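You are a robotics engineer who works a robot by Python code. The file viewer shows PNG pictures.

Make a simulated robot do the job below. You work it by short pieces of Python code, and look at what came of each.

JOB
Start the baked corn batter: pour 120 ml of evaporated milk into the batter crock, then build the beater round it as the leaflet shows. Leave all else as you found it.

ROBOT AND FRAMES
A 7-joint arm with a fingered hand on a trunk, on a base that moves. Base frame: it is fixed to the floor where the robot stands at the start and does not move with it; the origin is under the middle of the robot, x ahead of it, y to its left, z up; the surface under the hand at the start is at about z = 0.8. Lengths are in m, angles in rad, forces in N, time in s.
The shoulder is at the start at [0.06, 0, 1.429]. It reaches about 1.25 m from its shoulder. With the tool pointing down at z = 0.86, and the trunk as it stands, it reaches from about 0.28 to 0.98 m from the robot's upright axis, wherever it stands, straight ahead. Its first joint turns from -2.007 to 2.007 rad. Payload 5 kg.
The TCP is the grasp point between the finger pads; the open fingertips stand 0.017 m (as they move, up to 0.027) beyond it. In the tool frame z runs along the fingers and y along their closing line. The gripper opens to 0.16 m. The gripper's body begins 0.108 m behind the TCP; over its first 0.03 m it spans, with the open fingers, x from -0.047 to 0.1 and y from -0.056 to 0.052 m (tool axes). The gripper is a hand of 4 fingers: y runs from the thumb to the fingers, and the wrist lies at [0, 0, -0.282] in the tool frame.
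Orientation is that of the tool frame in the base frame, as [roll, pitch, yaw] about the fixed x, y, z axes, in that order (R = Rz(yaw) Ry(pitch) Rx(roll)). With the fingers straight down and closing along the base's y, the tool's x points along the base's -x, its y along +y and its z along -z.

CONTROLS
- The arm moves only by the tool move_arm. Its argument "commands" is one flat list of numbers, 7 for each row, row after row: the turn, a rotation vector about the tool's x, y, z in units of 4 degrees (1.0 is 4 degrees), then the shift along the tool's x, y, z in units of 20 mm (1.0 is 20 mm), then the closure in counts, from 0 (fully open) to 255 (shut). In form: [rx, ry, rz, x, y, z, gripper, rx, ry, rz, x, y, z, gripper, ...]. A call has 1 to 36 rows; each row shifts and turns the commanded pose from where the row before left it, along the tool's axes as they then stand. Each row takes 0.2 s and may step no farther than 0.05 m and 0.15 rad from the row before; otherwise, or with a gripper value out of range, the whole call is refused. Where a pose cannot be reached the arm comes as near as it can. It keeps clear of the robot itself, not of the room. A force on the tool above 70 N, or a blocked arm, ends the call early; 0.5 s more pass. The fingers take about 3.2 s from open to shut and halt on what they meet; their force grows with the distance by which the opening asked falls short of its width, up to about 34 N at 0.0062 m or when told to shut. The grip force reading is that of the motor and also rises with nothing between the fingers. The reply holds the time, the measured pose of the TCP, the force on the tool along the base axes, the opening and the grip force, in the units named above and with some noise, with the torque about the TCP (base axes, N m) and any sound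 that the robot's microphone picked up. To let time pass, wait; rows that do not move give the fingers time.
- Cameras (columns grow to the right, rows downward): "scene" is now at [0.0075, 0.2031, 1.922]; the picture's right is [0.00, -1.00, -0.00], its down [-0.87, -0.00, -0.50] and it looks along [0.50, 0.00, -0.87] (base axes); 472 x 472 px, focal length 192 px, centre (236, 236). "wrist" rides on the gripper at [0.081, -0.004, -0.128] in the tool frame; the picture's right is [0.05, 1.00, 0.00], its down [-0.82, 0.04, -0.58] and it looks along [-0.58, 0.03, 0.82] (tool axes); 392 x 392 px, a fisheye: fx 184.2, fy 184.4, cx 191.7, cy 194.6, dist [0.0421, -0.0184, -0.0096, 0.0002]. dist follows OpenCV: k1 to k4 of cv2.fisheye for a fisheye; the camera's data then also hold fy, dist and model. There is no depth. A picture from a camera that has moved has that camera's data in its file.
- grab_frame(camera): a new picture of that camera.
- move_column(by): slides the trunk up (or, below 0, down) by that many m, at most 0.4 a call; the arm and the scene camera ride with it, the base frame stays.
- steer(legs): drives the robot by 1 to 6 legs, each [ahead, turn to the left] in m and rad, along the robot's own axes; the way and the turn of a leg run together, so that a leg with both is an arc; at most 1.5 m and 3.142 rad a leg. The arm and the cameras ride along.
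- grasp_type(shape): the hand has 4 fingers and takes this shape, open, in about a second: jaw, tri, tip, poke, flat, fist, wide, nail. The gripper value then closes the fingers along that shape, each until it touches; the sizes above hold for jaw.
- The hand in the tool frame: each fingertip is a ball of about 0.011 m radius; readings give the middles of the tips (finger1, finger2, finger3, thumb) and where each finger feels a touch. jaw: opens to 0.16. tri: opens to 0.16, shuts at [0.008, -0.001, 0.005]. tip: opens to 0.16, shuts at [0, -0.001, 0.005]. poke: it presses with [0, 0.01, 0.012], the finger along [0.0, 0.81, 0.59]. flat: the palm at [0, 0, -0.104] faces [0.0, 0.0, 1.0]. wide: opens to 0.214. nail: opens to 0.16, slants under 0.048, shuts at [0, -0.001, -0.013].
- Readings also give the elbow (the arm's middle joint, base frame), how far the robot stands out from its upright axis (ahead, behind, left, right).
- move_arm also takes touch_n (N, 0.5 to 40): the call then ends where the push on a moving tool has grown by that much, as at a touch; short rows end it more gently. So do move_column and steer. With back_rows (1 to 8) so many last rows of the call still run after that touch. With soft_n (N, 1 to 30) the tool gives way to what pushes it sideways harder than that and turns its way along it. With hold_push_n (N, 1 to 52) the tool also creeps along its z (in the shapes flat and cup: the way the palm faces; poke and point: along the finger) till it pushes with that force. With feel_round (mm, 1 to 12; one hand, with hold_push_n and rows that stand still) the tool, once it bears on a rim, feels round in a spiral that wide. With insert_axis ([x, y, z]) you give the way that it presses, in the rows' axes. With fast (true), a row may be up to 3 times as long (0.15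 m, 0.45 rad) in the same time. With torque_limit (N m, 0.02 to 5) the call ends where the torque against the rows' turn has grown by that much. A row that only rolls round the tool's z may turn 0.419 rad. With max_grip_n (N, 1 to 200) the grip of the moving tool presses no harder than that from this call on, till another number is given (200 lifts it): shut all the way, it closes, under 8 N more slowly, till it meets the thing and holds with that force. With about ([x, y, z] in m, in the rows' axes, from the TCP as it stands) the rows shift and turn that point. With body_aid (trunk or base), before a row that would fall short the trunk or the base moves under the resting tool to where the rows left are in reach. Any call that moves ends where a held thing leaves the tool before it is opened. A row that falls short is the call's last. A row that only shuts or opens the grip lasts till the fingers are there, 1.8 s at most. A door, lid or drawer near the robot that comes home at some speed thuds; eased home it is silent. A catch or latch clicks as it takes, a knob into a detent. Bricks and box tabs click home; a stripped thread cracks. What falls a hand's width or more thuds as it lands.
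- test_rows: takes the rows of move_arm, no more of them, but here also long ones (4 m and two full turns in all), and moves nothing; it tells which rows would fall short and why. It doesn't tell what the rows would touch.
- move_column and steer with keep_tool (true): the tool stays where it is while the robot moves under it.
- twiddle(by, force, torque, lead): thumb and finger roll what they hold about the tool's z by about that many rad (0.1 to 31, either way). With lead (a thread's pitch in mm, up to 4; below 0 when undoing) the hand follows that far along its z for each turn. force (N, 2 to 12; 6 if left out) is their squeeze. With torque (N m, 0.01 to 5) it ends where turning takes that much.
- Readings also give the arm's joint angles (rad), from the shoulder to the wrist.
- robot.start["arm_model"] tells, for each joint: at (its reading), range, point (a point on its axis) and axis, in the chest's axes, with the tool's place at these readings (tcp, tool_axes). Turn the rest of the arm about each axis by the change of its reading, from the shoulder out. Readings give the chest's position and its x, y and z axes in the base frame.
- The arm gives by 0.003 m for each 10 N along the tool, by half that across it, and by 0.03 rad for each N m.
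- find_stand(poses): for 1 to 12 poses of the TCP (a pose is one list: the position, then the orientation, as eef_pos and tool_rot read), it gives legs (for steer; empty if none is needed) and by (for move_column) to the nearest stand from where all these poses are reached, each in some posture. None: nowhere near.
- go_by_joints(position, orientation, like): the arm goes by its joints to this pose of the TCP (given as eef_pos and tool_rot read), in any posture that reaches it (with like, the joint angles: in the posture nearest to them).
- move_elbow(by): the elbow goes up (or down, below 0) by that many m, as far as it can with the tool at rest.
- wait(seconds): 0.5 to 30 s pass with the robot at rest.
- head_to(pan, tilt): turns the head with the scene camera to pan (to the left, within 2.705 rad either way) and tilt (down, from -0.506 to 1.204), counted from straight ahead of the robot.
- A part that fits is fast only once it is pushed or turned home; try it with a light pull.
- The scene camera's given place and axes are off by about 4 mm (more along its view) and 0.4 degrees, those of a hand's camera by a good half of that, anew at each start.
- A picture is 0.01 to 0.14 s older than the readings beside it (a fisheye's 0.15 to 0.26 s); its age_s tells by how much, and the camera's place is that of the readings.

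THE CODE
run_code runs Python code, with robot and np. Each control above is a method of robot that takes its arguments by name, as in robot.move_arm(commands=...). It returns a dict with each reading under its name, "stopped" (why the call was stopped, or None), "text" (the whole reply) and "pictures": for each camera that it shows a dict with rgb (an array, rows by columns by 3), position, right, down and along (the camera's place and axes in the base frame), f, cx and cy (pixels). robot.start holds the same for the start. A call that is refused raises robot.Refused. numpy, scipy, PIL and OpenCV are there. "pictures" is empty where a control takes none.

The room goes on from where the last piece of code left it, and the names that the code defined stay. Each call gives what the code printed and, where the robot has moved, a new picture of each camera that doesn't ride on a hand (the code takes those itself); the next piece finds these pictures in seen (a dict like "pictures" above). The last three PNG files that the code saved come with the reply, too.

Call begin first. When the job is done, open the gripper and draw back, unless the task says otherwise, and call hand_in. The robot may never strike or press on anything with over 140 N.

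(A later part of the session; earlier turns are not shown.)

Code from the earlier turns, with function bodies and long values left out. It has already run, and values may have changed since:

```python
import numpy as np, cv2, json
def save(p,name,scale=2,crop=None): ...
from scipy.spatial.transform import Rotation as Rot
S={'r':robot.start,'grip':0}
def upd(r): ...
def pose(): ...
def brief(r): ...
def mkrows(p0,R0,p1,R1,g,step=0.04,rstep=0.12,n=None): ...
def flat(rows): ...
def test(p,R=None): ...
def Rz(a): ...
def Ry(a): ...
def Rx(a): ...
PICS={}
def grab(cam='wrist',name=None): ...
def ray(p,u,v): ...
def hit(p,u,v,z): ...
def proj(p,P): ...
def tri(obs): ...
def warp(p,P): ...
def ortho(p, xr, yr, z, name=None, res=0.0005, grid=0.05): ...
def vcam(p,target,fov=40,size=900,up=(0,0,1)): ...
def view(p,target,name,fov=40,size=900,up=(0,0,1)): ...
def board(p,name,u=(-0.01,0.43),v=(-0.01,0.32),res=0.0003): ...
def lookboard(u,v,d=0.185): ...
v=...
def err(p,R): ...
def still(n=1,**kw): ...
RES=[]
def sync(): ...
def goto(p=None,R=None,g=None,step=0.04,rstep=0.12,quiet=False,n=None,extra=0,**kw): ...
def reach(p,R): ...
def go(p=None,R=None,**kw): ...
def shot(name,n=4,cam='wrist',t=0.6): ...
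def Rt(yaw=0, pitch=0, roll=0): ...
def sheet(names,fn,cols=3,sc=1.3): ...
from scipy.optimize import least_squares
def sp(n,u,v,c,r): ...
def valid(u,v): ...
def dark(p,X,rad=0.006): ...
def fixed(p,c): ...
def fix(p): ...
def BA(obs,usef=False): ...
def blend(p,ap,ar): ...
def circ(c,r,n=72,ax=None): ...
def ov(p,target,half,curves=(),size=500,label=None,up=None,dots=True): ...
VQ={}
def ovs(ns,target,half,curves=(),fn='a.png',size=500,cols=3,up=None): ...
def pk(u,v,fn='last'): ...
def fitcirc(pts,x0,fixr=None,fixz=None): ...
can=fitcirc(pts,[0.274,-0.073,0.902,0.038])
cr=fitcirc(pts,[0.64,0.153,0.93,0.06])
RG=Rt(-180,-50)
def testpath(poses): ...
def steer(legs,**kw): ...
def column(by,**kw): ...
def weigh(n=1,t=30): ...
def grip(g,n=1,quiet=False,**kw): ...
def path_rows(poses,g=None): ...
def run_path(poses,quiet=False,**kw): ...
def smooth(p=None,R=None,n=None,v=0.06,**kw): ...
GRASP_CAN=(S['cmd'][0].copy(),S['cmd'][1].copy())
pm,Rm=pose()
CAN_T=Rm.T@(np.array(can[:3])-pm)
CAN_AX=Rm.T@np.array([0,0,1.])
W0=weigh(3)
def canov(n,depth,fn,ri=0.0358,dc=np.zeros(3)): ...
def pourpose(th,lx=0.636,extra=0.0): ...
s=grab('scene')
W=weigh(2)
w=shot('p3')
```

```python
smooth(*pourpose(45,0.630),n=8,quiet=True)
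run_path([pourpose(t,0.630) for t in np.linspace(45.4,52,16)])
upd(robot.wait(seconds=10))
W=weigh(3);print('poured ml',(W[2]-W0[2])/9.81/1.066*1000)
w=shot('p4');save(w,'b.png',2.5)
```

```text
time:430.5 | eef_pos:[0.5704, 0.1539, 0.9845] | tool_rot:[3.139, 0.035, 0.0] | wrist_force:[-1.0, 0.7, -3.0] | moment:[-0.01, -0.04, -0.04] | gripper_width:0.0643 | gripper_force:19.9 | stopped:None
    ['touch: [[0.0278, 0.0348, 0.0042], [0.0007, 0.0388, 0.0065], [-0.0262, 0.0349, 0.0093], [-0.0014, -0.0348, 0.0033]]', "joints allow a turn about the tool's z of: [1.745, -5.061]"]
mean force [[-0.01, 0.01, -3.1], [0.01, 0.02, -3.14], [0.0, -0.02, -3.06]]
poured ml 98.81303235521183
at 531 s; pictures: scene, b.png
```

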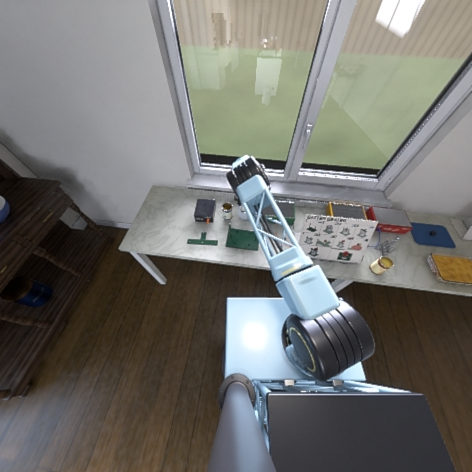

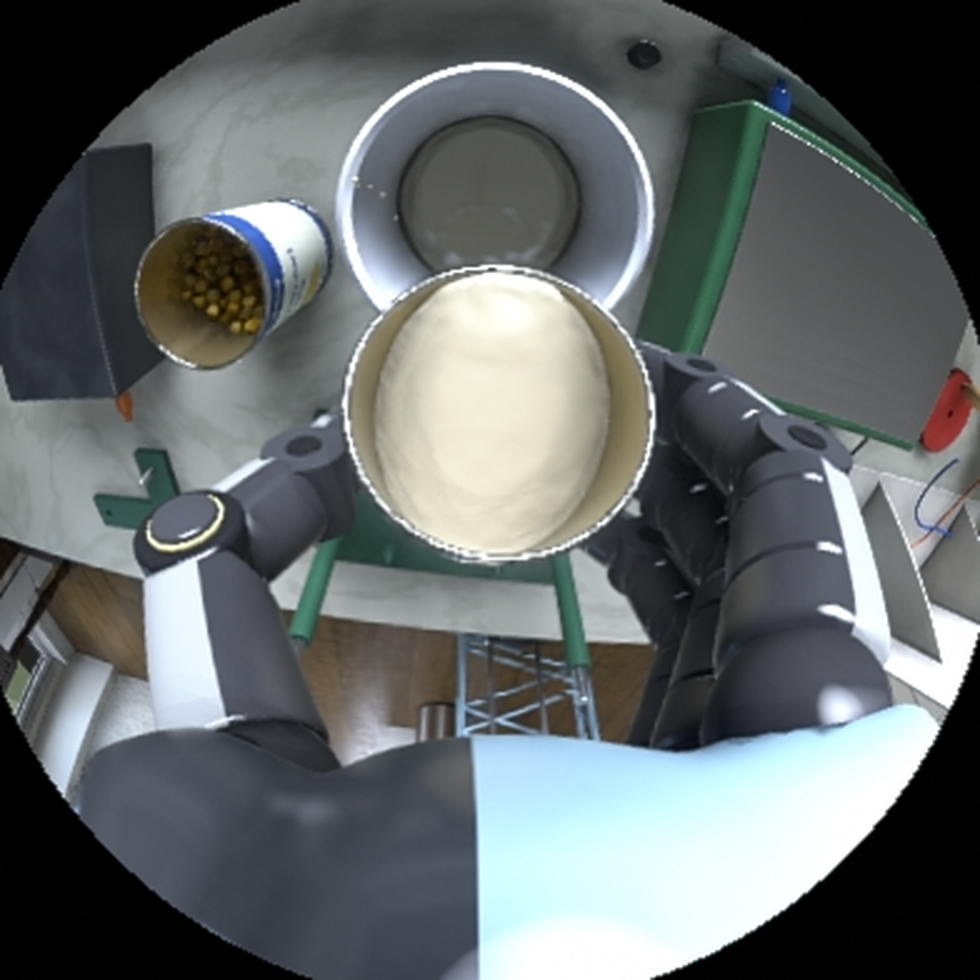

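```python
run_path([pourpose(t,0.630) for t in np.linspace(52.3,55.4,11)])
upd(robot.wait(seconds=20))
W=weigh(1);print('poured ml',(W[2]-W0[2])/9.81/1.066*1000)
w=shot('p5')
run_path([pourpose(t,0.630,0.003) for t in np.linspace(54.5,30,16)],quiet=True)
smooth(*pourpose(5,0.63,0.03),n=14)
W=weigh(3);print('poured ml',(W[2]-W0[2])/9.81/1.066*1000)
w=shot('p6',8);save(w,'a.png',2.5)
canov('p6',0.042,'b.png')
```

```text
time:533.8 | eef_pos:[0.5698, 0.1528, 0.9821] | tool_rot:[-3.14, 0.095, -0.001] | wrist_force:[0.2, -0.4, -2.7] | moment:[0.01, -0.05, -0.03] | gripper_width:0.0646 | gripper_force:19.9 | stopped:None
    ['touch: [[0.0271, 0.0352, 0.0039], [0.001, 0.0392, 0.0068], [-0.0267, 0.0336, 0.0085], [-0.0013, -0.0336, 0.0032]]', "joints allow a turn about the tool's z of: [1.571, -5.061]"]
mean force [[0.0, 0.04, -2.89]]
poured ml 118.89439054352907
time:591.9 | eef_pos:[0.5861, 0.1554, 1.0271] | tool_rot:[3.139, -0.78, -0.001] | wrist_force:[0.3, 0.1, -3.9] | moment:[-0.02, 0.03, 0.01] | gripper_width:0.0644 | gripper_force:20.6 | stopped:None
    ['touch: [[0.0279, 0.0354, 0.0024], [0.0007, 0.0389, 0.0077], [-0.027, 0.034, 0.0087], [-0.0011, -0.0343, 0.0038]]', "joints allow a turn about the tool's z of: [3.142, -4.712]"]
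mean force [[-0.02, -0.03, -2.87], [0.01, 0.01, -2.83], [0.0, 0.02, -2.88]]
poured ml 121.76315599900298
at 682 s; pictures: scene, a.png, b.png
```

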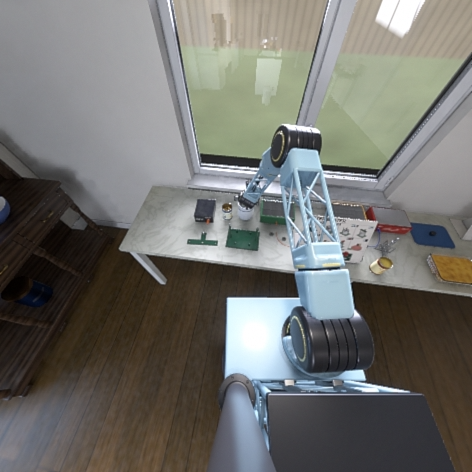

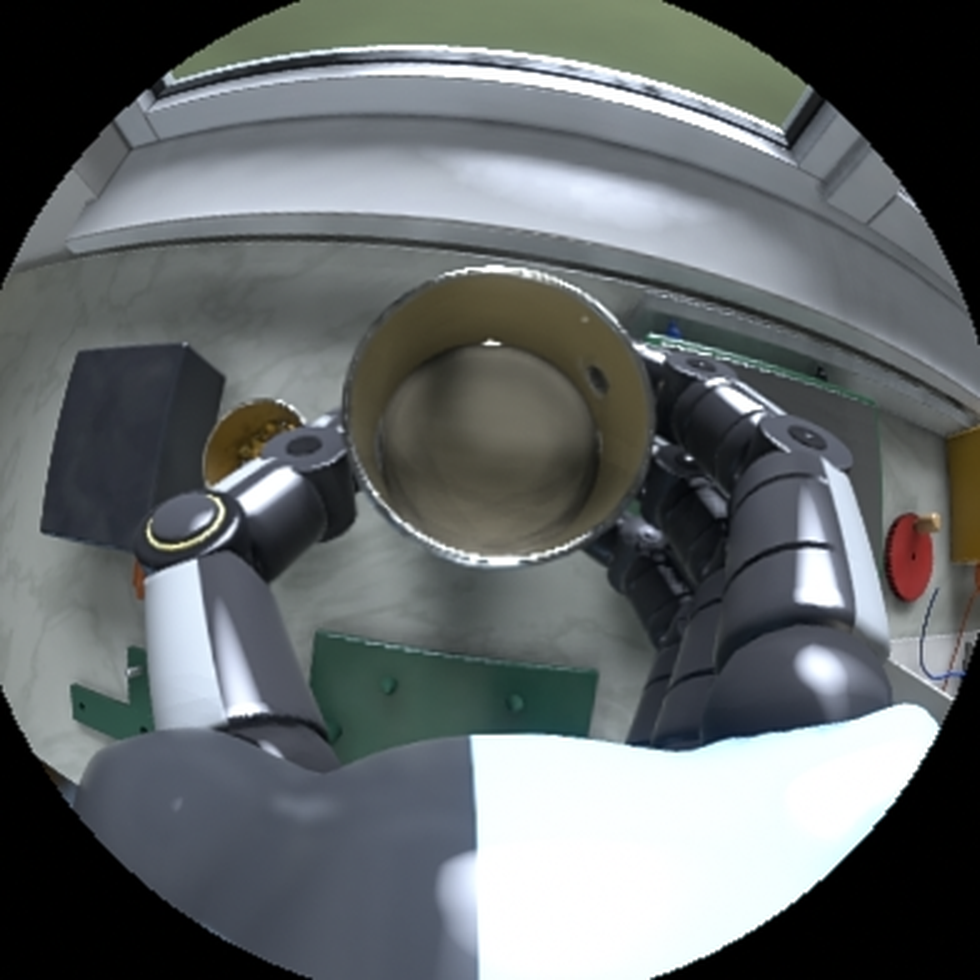

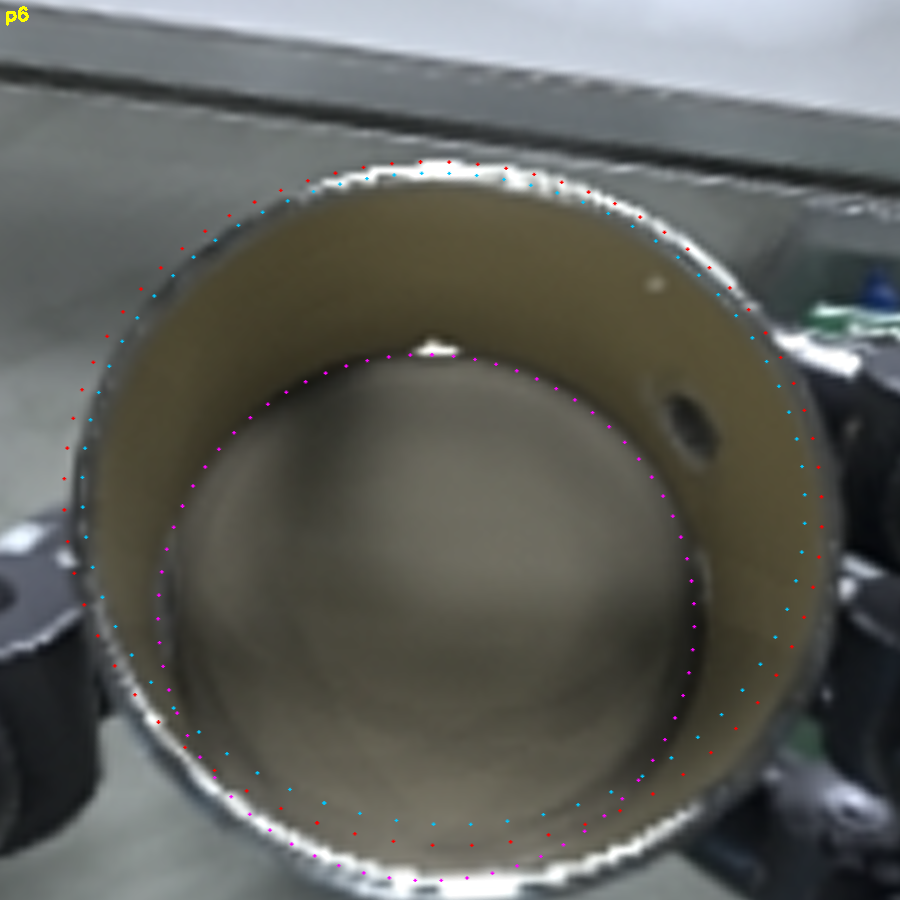

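```python
pts=[pk(u,v,'b.png') for u,v in[(450,160),(72,520),(843,530),(470,903),(230,225),(700,245),(150,742),(760,772)]]
pm,Rm=PICS['p6']['tcp'];C0=CAN_T-CAN_AX*0.047
def canmodel(x):
    D=Rot.from_rotvec(Rm.T@np.array([x[0],x[1],0])).as_matrix();ax=D@CAN_AX;return C0+x[2:5]+ax*0.047,ax
def f(x):
    c,ax=canmodel(x);C=circ(pm+Rm@c,0.0378,720,Rm@ax)
    return np.r_[[np.min(np.hypot(*(proj(q,C)-[u,v]).T))/10 for q,u,v in pts],x[2:5]/0.001*0.5]
s=least_squares(f,np.array([0.02,-0.08,0,0,0]),x_scale=[.02,.02,.001,.001,.001]);print(np.degrees(s.x[:2]),s.x[2:],s.fun.round(2))
cT,axT=canmodel(s.x);print('axis in base',Rm@axT)
a=RG@axT;v=np.cross(a,[0,0,1.]);RP=Rot.from_rotvec(v/np.linalg.norm(v)*np.arccos(a[2])).as_matrix()@RG
PP=np.array(can[:3])-RP@cT;print(PP,GRASP_CAN[0])
smooth([0.55,0.13,1.07],RP,quiet=True)
smooth([PP[0],PP[1]+0.01,1.07],RP,quiet=True)
smooth(PP+[0,0,0.012],RP)
r=goto(PP-[0,0,0.006],RP,step=0.0015,touch_n=3)
w=shot('p7');save(w,'a.png',2.5);brief(S['r'])
```

```text
Traceback (most recent call last):
  File "code36", line 2, in <module>
    pts=[pk(u,v,'b.png') for u,v in[(450,160),(72,520),(843,530),(470,903),(230,225),(700,245),(150,742),(760,772)]]
         ~~^^^^^^^^^^^^^
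  File "code21", line 29, in pk
    qs,size,cols=VQ[fn];return qs[int(v//size)*cols+int(u//size)],u%size,v%size
                               ~~^^^^^^^^^^^^^^^^^^^^^^^^^^^^^^^^
IndexError: list index out of range
at 682 s; pictures: none, as the robot has not moved
```

```python
q=VQ['b.png'][0][0]
pts=[(q,u,v) for u,v in[(450,160),(72,520),(843,530),(470,903),(230,225),(700,245),(150,742),(760,772)]]
pm,Rm=PICS['p6']['tcp'];C0=CAN_T-CAN_AX*0.047
def canmodel(x):
    D=Rot.from_rotvec(Rm.T@np.array([x[0],x[1],0])).as_matrix();ax=D@CAN_AX;return C0+x[2:5]+ax*0.047,ax
def f(x):
    c,ax=canmodel(x);C=circ(pm+Rm@c,0.0378,1440,Rm@ax)
    return np.r_[[np.min(np.hypot(*(proj(q,C)-[u,v]).T))/10 for q,u,v in pts],x[2:5]/0.001*0.5]
s=least_squares(f,np.array([0.02,-0.08,0,0,0]),x_scale=[.02,.02,.001,.001,.001]);print(np.degrees(s.x[:2]),s.x[2:],s.fun.round(2))
cT,axT=canmodel(s.x);print('axis in base',Rm@axT)
assert np.linalg.norm(s.x[:2])<0.16
a=RG@axT;v=np.cross(a,[0,0,1.]);RP=Rot.from_rotvec(v/np.linalg.norm(v)*np.arccos(a[2])).as_matrix()@RG
PP=np.array(can[:3])-RP@cT;print(PP,GRASP_CAN[0])
smooth([0.55,0.13,1.07],RP,quiet=True)
smooth([PP[0],PP[1]+0.01,1.07],RP,quiet=True)
smooth(PP+[0,0,0.012],RP)
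r=goto(PP-[0,0,0.006],RP,step=0.0015,touch_n=3)
w=shot('p7');save(w,'a.png',2.5);brief(S['r'])
```

```text
[ 2.13356716 -5.95547684] [0.0011823  0.00025716 0.00013063] [0.1  0.04 0.17 0.17 0.07 0.49 0.06 0.12 0.59 0.13 0.07]
axis in base [-0.01391594 -0.03856406  0.99915923]
[ 0.26918484 -0.07245045  0.85599126] [ 0.26980439 -0.07368241  0.85721394]
time:693.6 | eef_pos:[0.2683, -0.0733, 0.8669] | tool_rot:[3.089, -0.762, 0.036] | wrist_force:[0.0, 0.0, -3.1] | moment:[-0.01, 0.01, 0.01] | gripper_width:0.064 | gripper_force:19.8 | stopped:None
    ['touch: [[0.0282, 0.0348, 0.003], [0.0013, 0.0386, 0.0076], [-0.0266, 0.0344, 0.0089], [-0.0016, -0.034, 0.0026]]', "joints allow a turn about the tool's z of: [2.269, -2.967]"]
time:695.9 | eef_pos:[0.2671, -0.0718, 0.8572] | tool_rot:[3.093, -0.762, 0.033] | wrist_force:[-0.5, -0.2, -1.5] | moment:[-0.01, 0.05, 0.0] | gripper_width:0.0637 | gripper_force:19.9 | stopped:stopped in row 9: the force on the tool changed by as much as was asked; the commanded pose now lies on the row's line, as far along as the tool got
    ['touch: [[0.0276, 0.035, 0.0032], [0.0011, 0.0393, 0.007], [-0.027, 0.0346, 0.0085], [-0.0006, -0.0345, 0.0028]]', "joints allow a turn about the tool's z of: [2.269, -2.967]", "stopped in row 9: the force on the tool changed by as much as was asked; the commanded pose now lies on the row's line, as far along as the tool got"]
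time:696.5 | eef_pos:[0.2668, -0.072, 0.8573] | tool_rot:[3.091, -0.762, 0.034] | wrist_force:[0.4, -0.3, -2.1] | moment:[0.03, -0.03, 0.0] | gripper_width:0.0637 | gripper_force:19.8 | stopped:None
    ['mean force: [-0.04, -0.09, -2.12]', 'touch: [[0.0277, 0.0348, 0.004], [0.0009, 0.0392, 0.0075], [-0.0266, 0.0337, 0.0093], [-0.0011, -0.0341, 0.0031]]']
at 697 s; pictures: scene, a.png
```

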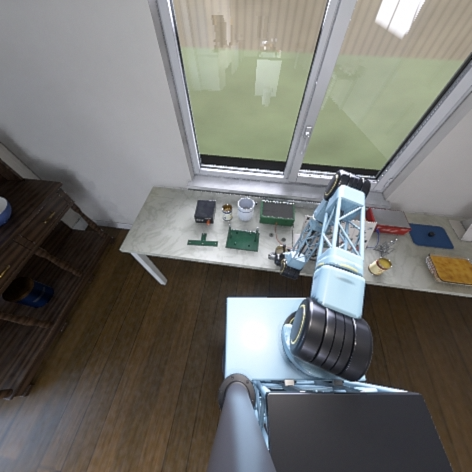

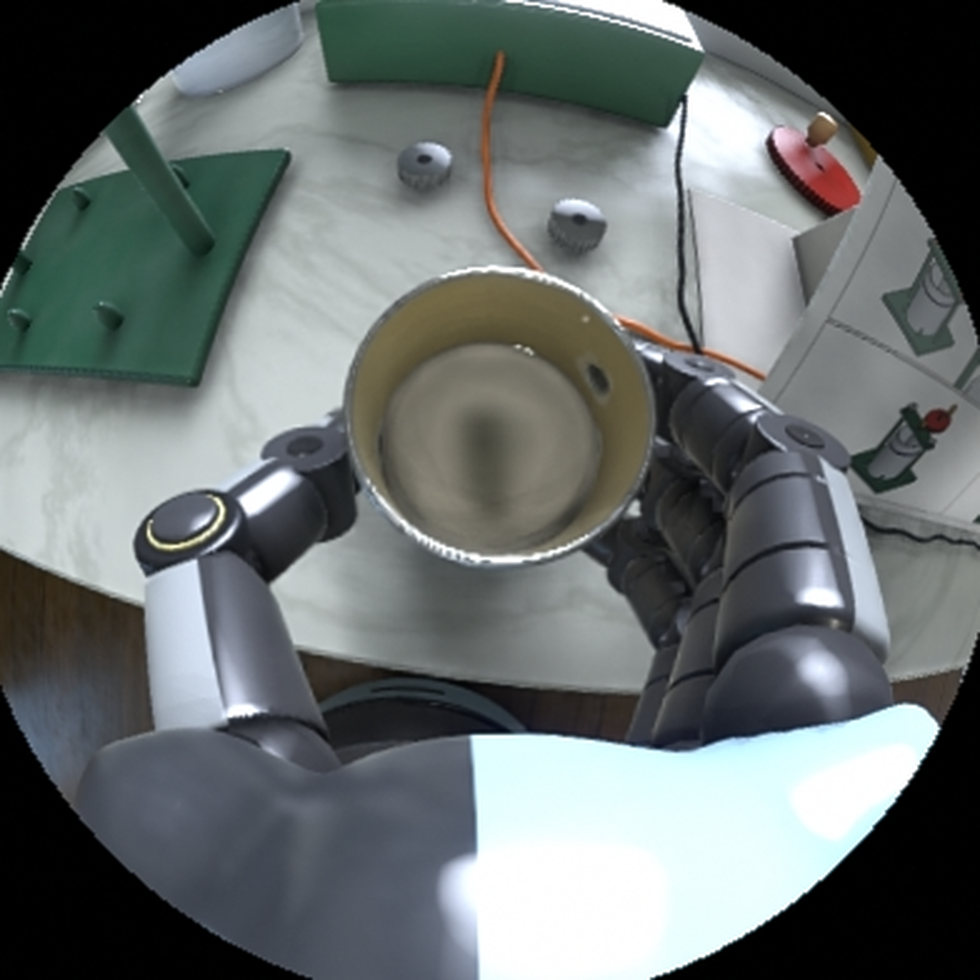

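```python
def goto(p=None,R=None,g=None,step=0.04,rstep=0.12,quiet=False,n=None,extra=0,**kw):
    p0,R0=S['cmd']
    if p is None:p=p0
    if R is None:R=R0
    if g is None:g=S['grip']
    p=np.array(p,float)
    rows=mkrows(p0,R0,p,R,g,step,rstep,n)+[[0,0,0,0,0,0,g]]*extra
    bad=False
    for i in range(0,len(rows),36):
        r=upd(robot.move_arm(commands=flat(rows[i:i+36]),**kw))
        S['grip']=g
        if r['stopped'] or 'out of reach' in r['text']: bad=True;break
    if bad and "lies on the row's line" in r['text'] and np.linalg.norm(p-p0)>1e-4:
        d=p-p0;k=(pose()[0]-p0)@d/(d@d);S['cmd']=(p0+k*d,R0@Rot.from_rotvec(Rot.from_matrix(R0.T@R).as_rotvec()*np.clip(k,0,1)).as_matrix())
    elif bad or any(k in kw for k in('hold_push_n','soft_n','feel_round')): sync()
    else:
        S['cmd']=(p,R);RES.append(np.r_[err(p,R)])
    if not quiet or bad: brief(r)
    return r
def brief(r):
    keys=['time','eef_pos','tool_rot','wrist_force','mean force','moment','gripper_width','gripper_force']
    print(' | '.join(f"{k}:{r.get(k)}" for k in keys if k in r))
    extra=[l for l in r['text'].split('\n') if not any(l.startswith(k) for k in ['time','eef_pos','tool_rot','wrist_force','moment','gripper_width','gripper_force','shape','fingertips','joint angles','elbow','trunk travel','robot x','stands out','chest','head pan','mean force','joints allow'])]
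    if extra: print('   ',extra)
def rel(d,**kw): return goto(S['cmd'][0]+np.array(d),**kw)
S['cmd']=(np.array([PP[0],PP[1],0.8573]),RP)
rel([0,0,-0.0012],extra=4)
for g in (150,140,130,115): grip(g,2,quiet=True)
grip(70,3)
w=shot('p8',8)
go(S['cmd'][0]-RP[:,2]*0.09,step=0.015)
w=shot('p9',8);save(w,'a.png',2.5)
ovs(['g1','p8','g0','p9'],[can[0],can[1],0.89],0.05,[circ(can[:3],0.0375),circ([can[0],can[1],can[2]-0.0125],0.036),circ([can[0],can[1],can[2]-0.042],0.036)],'b.png',700,2,up=(1,0,0))
```

```text
time:697.6 | eef_pos:[0.2669, -0.0721, 0.857] | tool_rot:[3.093, -0.762, 0.033] | wrist_force:[0.6, -1.2, -0.5] | mean force:[-0.26, -0.1, -0.38] | moment:[0.1, 0.02, 0.01] | gripper_width:0.0637 | gripper_force:20.1
    ['touch: [[0.0279, 0.0347, 0.0048], [0.0011, 0.0381, 0.0071], [-0.027, 0.0341, 0.0083], [-0.0011, -0.034, 0.0036]]']
time:706.7 | eef_pos:[0.2678, -0.0715, 0.8559] | tool_rot:[3.091, -0.764, 0.035] | wrist_force:[0.1, 0.0, 0.2] | mean force:[-0.03, -0.02, 0.05] | moment:[-0.01, 0.0, 0.01] | gripper_width:0.1107 | gripper_force:0.1
   tips [[0.0306, 0.0676, 0.0062], [0.0001, 0.0684, 0.0068], [-0.0293, 0.0676, 0.0064], [-0.0001, -0.0707, 0.0045]]
time:708.9 | eef_pos:[0.2056, -0.0699, 0.9221] | tool_rot:[3.091, -0.764, 0.037] | wrist_force:[-0.4, 0.8, 0.8] | moment:[0.02, -0.05, -0.04] | gripper_width:0.1107 | gripper_force:0.0
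at 710 s; pictures: scene, a.png, b.png
```

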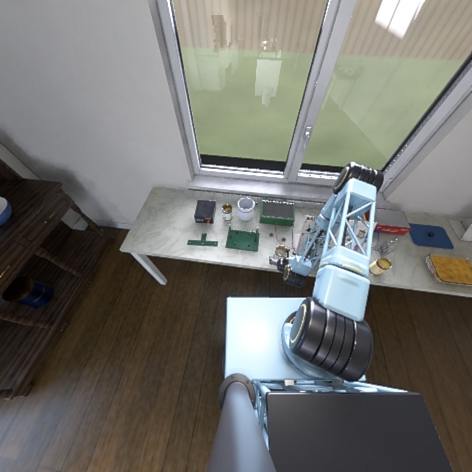

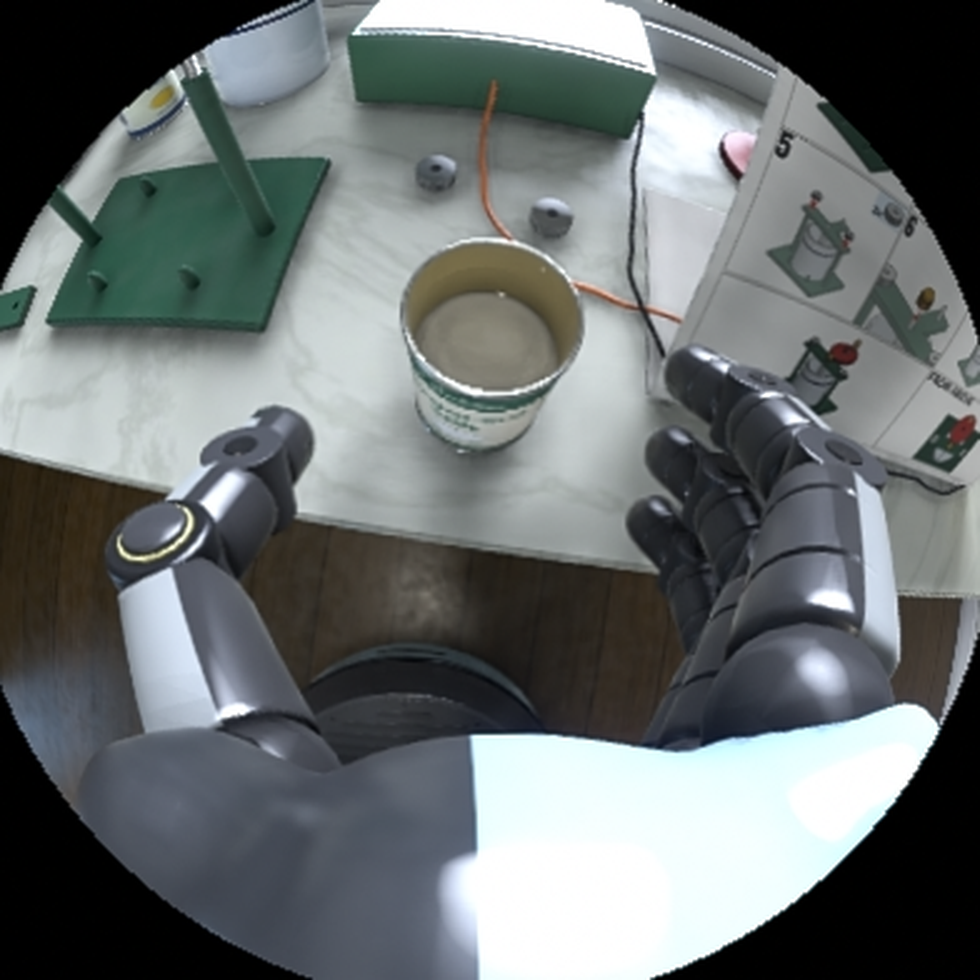

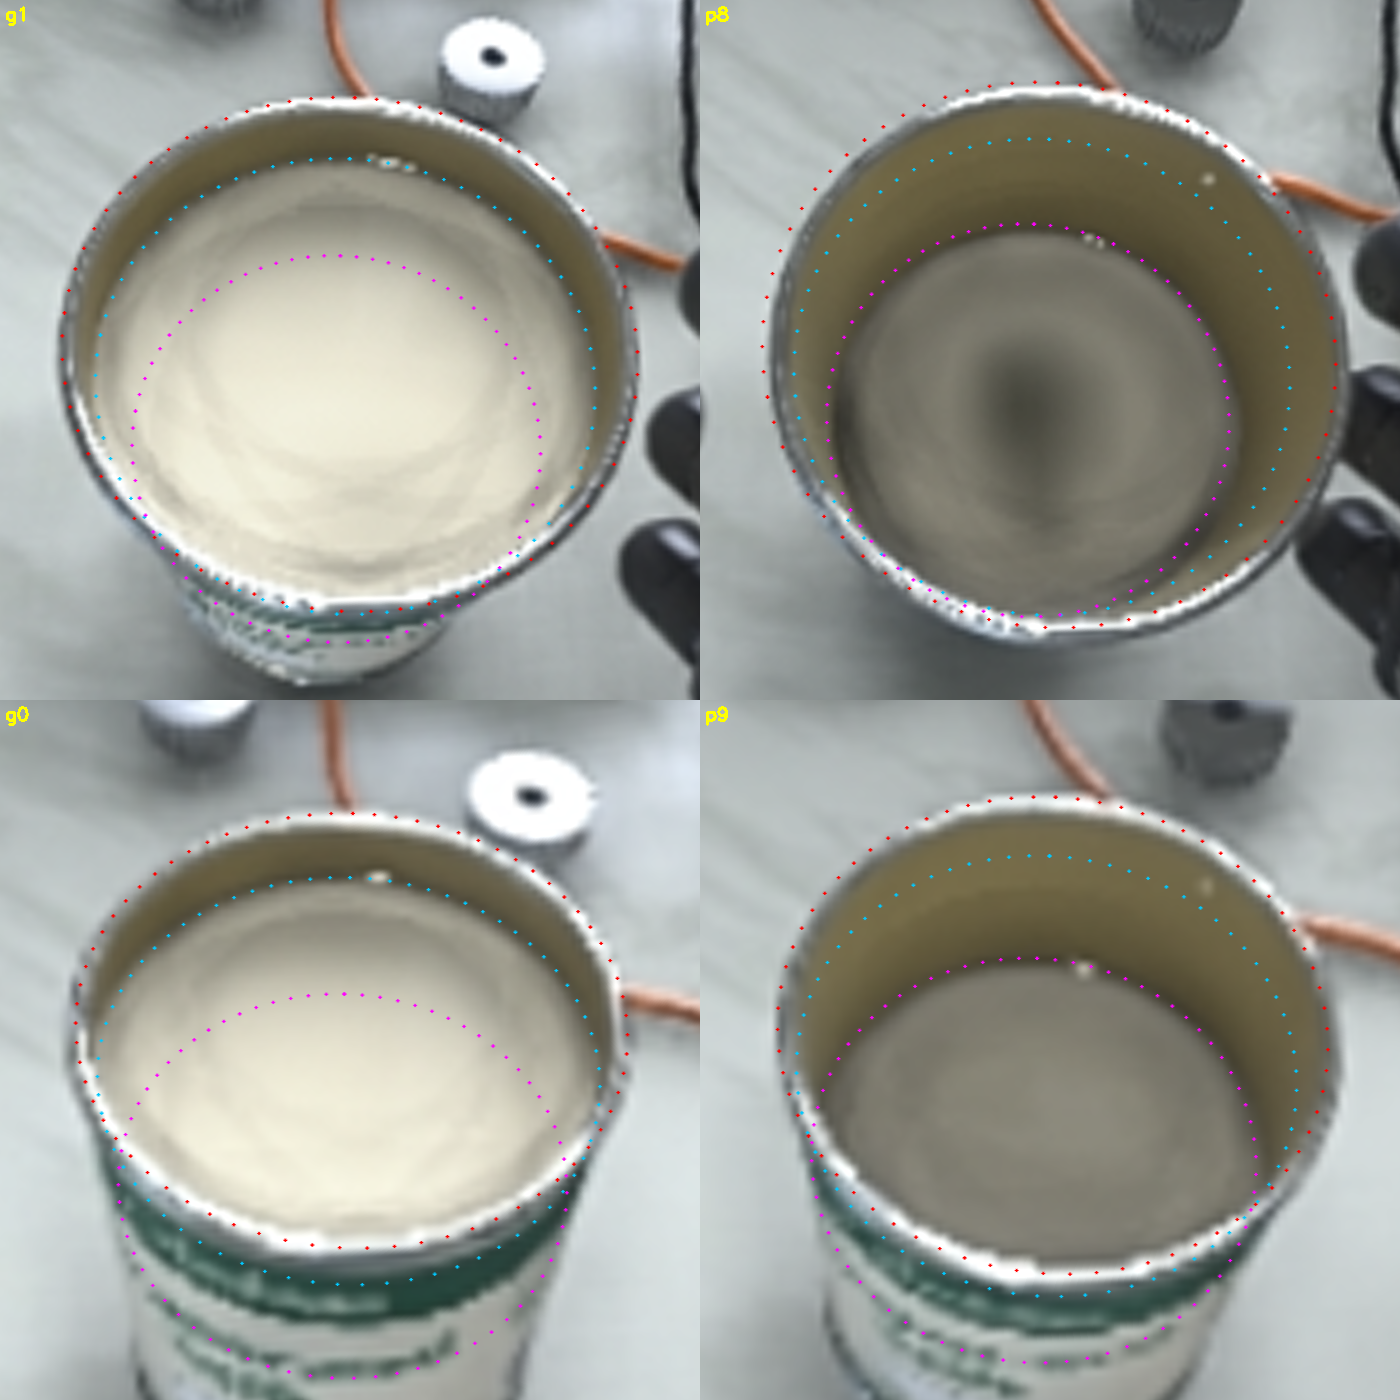

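```python
go([0.25,-0.05,1.04],RG,quiet=True)
go([0.36,0.14,1.04],Rt(-180,-20),quiet=True)
w=shot('b0');save(w,'c.png',2.5)
ovs(['k1','k10','b0','k3','k6','k8'],[0.40,0.15,0.82],0.14,[],'a.png',520,3,up=(1,0,0))
ovs(['k1','k3','c1','k6','k8','g0','b0','k0','k9'],[0.385,0.057,0.96],0.03,[np.array([0.385,0.057,0.97])],'b.png',400,3)
```

```text
at 713 s; pictures: scene, c.png, a.png, b.png
```

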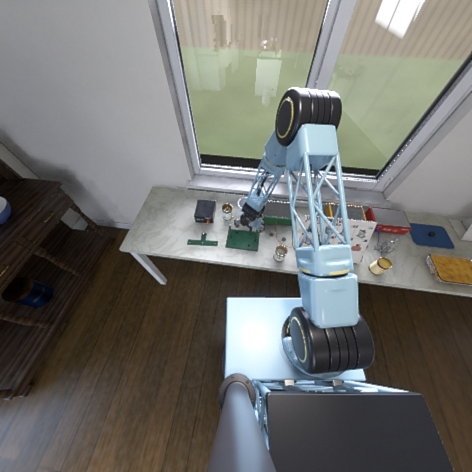

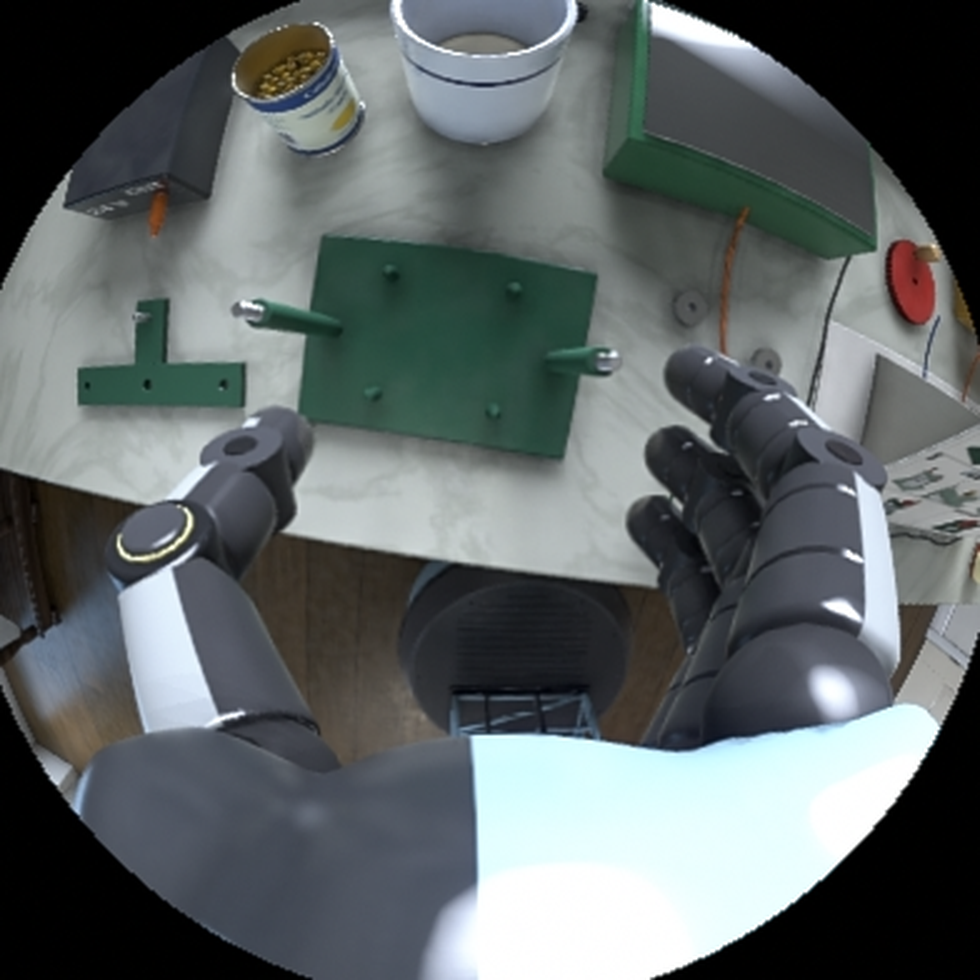

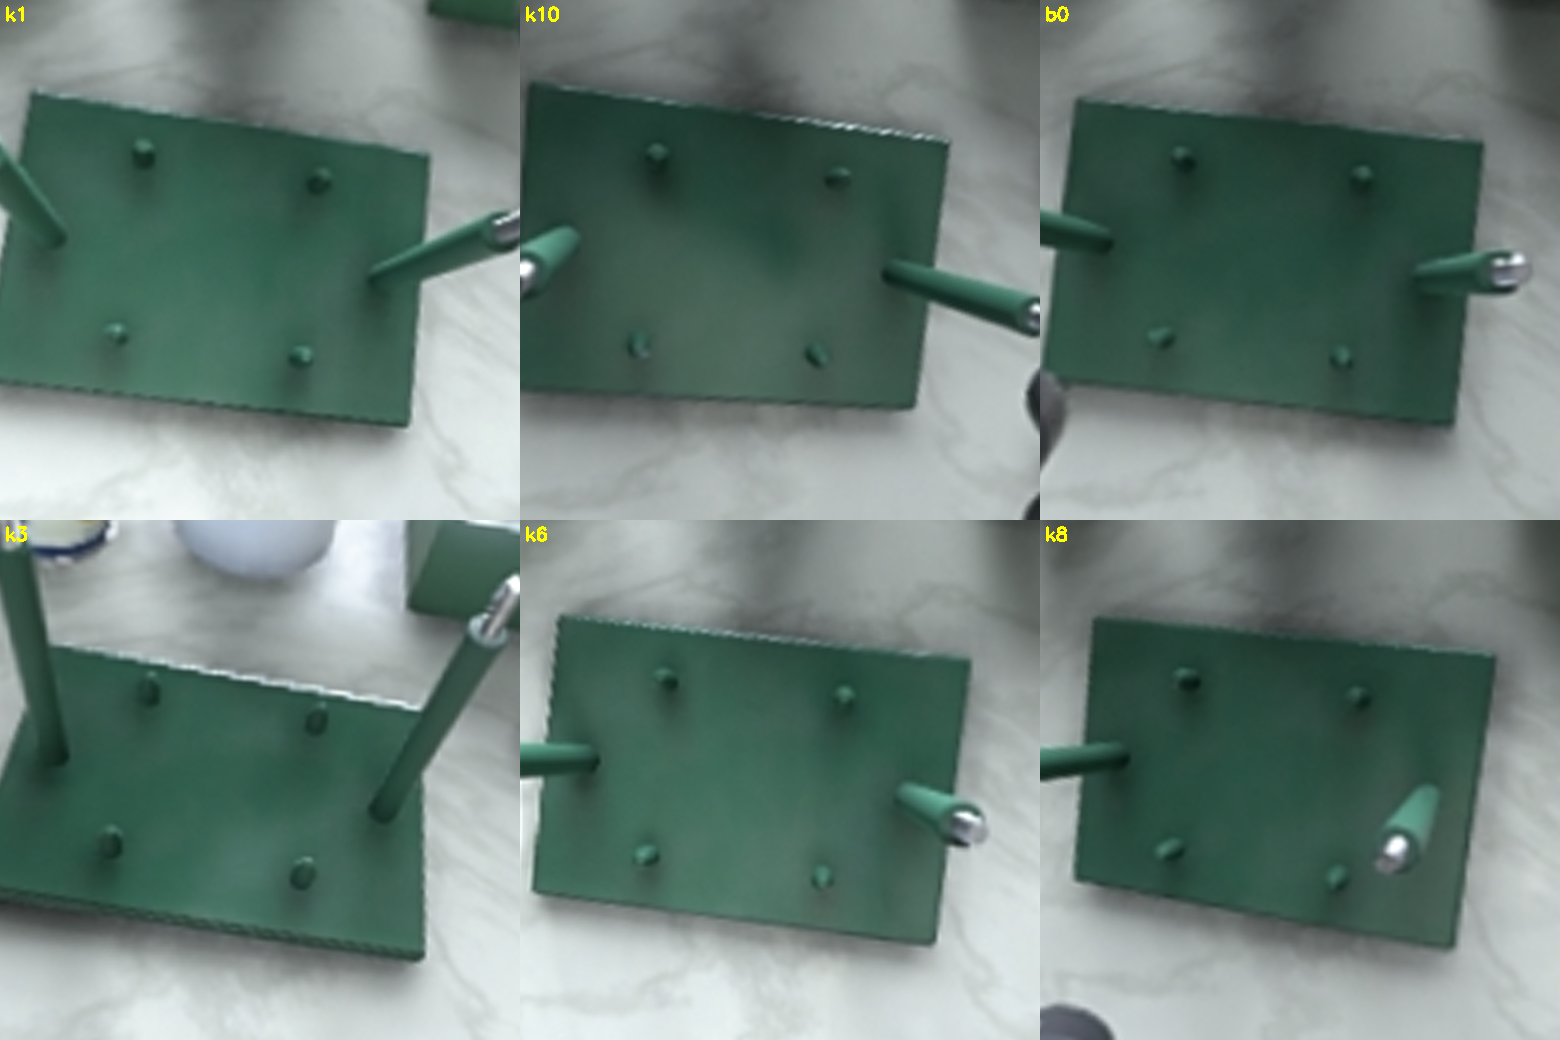

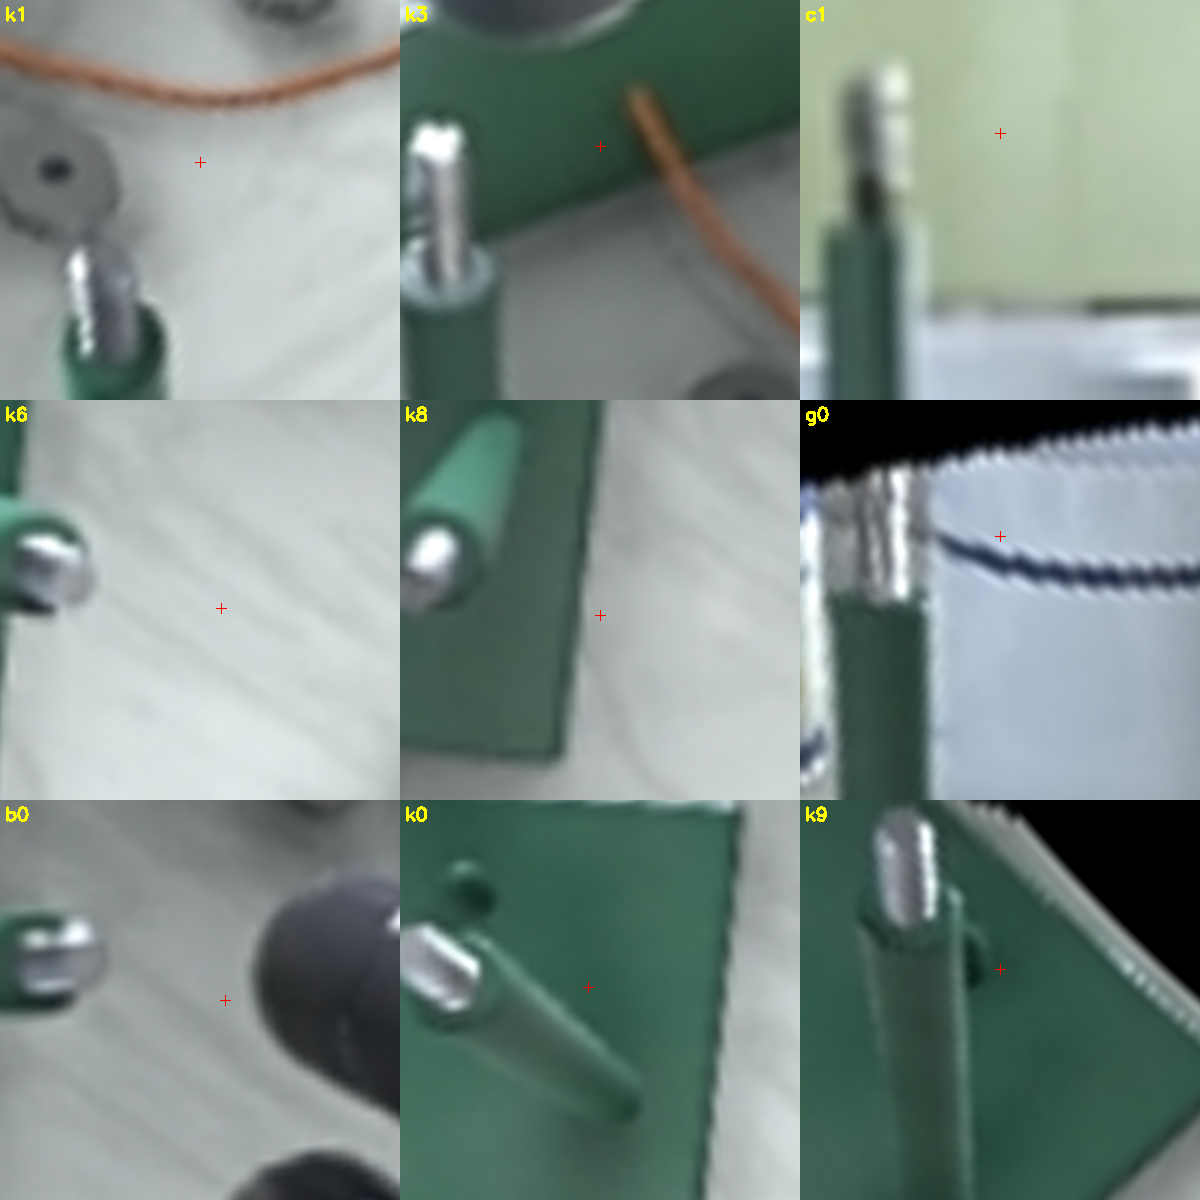

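```python
def T(pts,fn='last'):
    X,e=tri([pk(u,v,fn) for u,v in pts]);print(X.round(4),np.round(e,1));return X
A='a.png'
c1=T([(33,91),(528,83),(1078,99),(561,616),(1095,618)],A)
c2=T([(430,155),(950,142),(1483,143),(971,660),(1496,656),(423,711)],A)
c3=T([(409,427),(915,408),(1453,427),(934,944),(1453,947),(424,952)],A)
pg=[T([(143,155),(657,155),(1183,158),(666,679),(1187,679),(150,690)],A),T([(319,180),(838,177),(1362,178),(845,697),(1359,697),(316,718)],A),
T([(117,333),(639,345),(1160,337),(647,855),(1170,850),(111,843)],A),T([(301,356),(817,354),(1341,357),(822,877),(1337,878),(303,873)],A)]
print(np.mean(pg,0),np.linalg.norm(pg[0]-pg[3]),np.linalg.norm(pg[1]-pg[2]))
sR=T([(103,275),(440,140),(877,75),(65,572),(428,585),(78,958),(905,838)],'b.png')
shR=T([(115,345),(451,277),(875,225),(440,560),(878,600),(45,962),(910,912)],'b.png')
cB=np.mean(pg,0);sL=np.r_[2*cB[:2]-sR[:2],sR[2]]
ovs(['k1','k2','k3','k4','k5','k8','b0','k10','k11'],sL-[0,0,0.01],0.025,[sL],'b.png',400,3)
```

```text
[0.4913 0.275  0.8103] [2.7 4.6 1.5 3.6 1.6]
[0.4648 0.0484 0.8109] [1.5 0.6 0.9 1.8 2.6 2.2]
[0.3109 0.0674 0.8137] [0.4 1.2 2.2 2.4 3.1 0.8]
[0.4551 0.2135 0.82  ] [1.4 1.8 0.6 3.3 2.  0.8]
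[0.4445 0.1171 0.8205] [1.6 1.7 1.1 3.3 2.1 0.7]
[0.3585 0.2246 0.8206] [3.9 3.  1.  3.5 2.7 2.6]
[0.3478 0.1283 0.82  ] [2.1 1.6 0.7 1.9 2.  1.3]
[0.40146536 0.17088452 0.82030289] 0.13697301049041713 0.1377336921768241
[0.3911 0.0808 0.9775] [17.9  3.7 17.1  6.9  1.6  5.9 13.6]
[0.3903 0.0806 0.955 ] [ 7.6  7.7 12.9  5.7  8.2  6.6  7.2]
at 713 s; pictures: b.png
```

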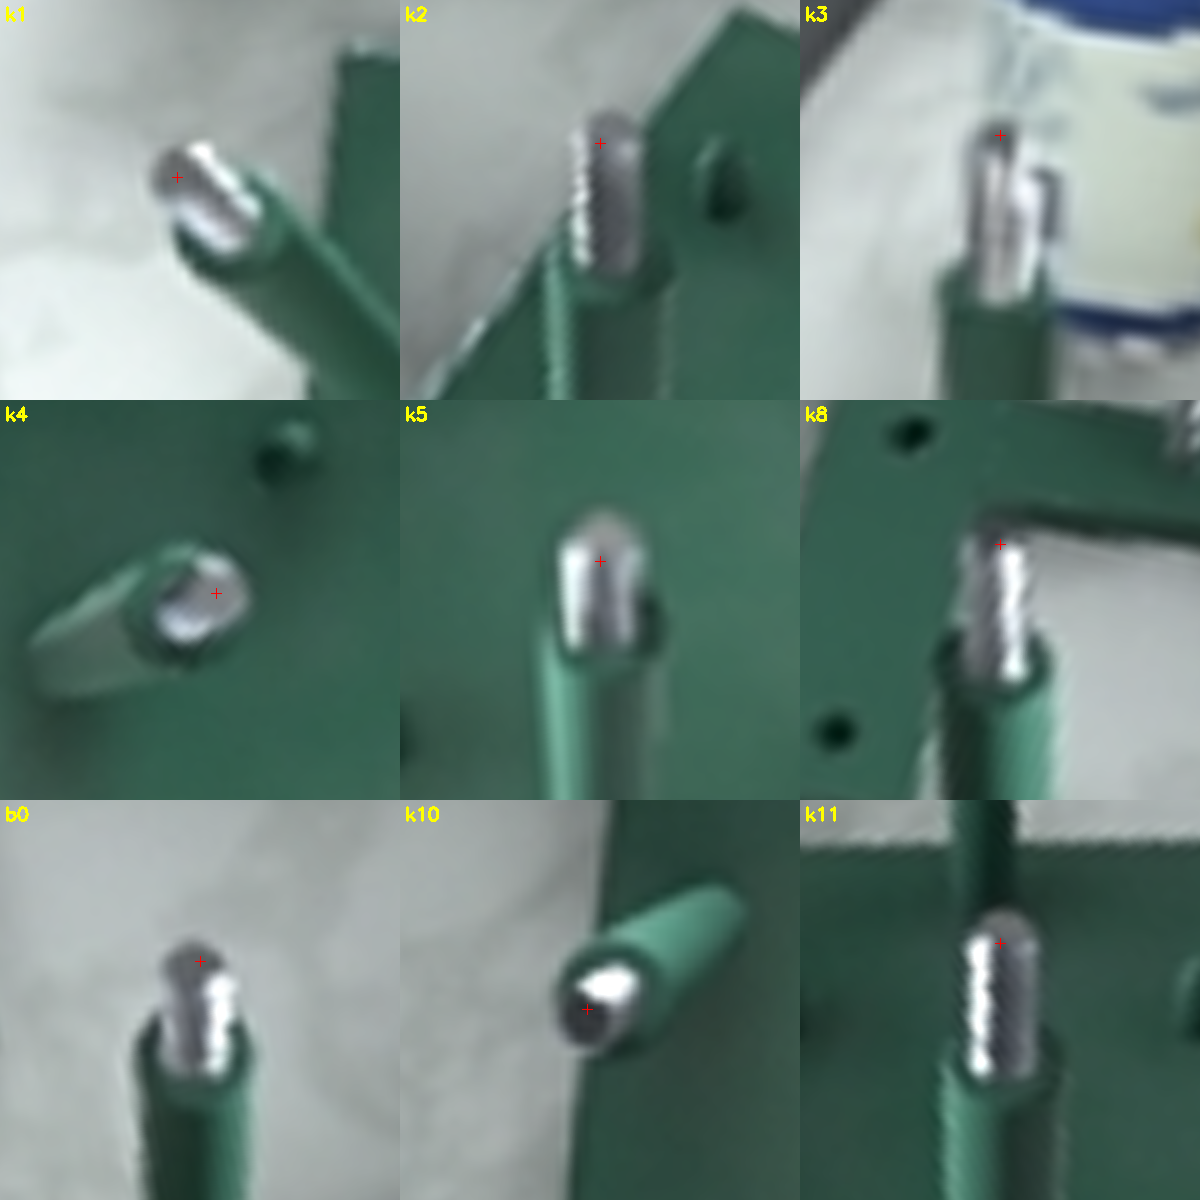

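```python
go([0.36,0.14,1.1],Rt(-96.5),g=0,quiet=True)
column(-0.06);steer([[0.14,0]])
RC=Rt(-96.5)
go([0.641,0.151,1.08],RC,quiet=True)
w=shot('cr0')
go([0.641,0.151,0.99],RC)
w=shot('cr1');save(w,'a.png',2.5)
ovs(['cr0','cr1'],[cr[0],cr[1],0.9],0.1,[circ(cr[:3],cr[3]),circ([cr[0],cr[1],0.819],0.055),circ([cr[0],cr[1],0.80],0.06)],'b.png',700)
```

```text
[-0.3312, -0.0026, 1.4278] None
[-0.1977, 0.0016, 0.029] None
time:721.4 | eef_pos:[0.6407, 0.1501, 0.9876] | tool_rot:[-3.139, -0.001, 1.458] | wrist_force:[0.0, 0.7, -0.2] | moment:[-0.02, -0.02, 0.03] | gripper_width:0.1598 | gripper_force:0.1
at 722 s; pictures: scene, a.png, b.png
```

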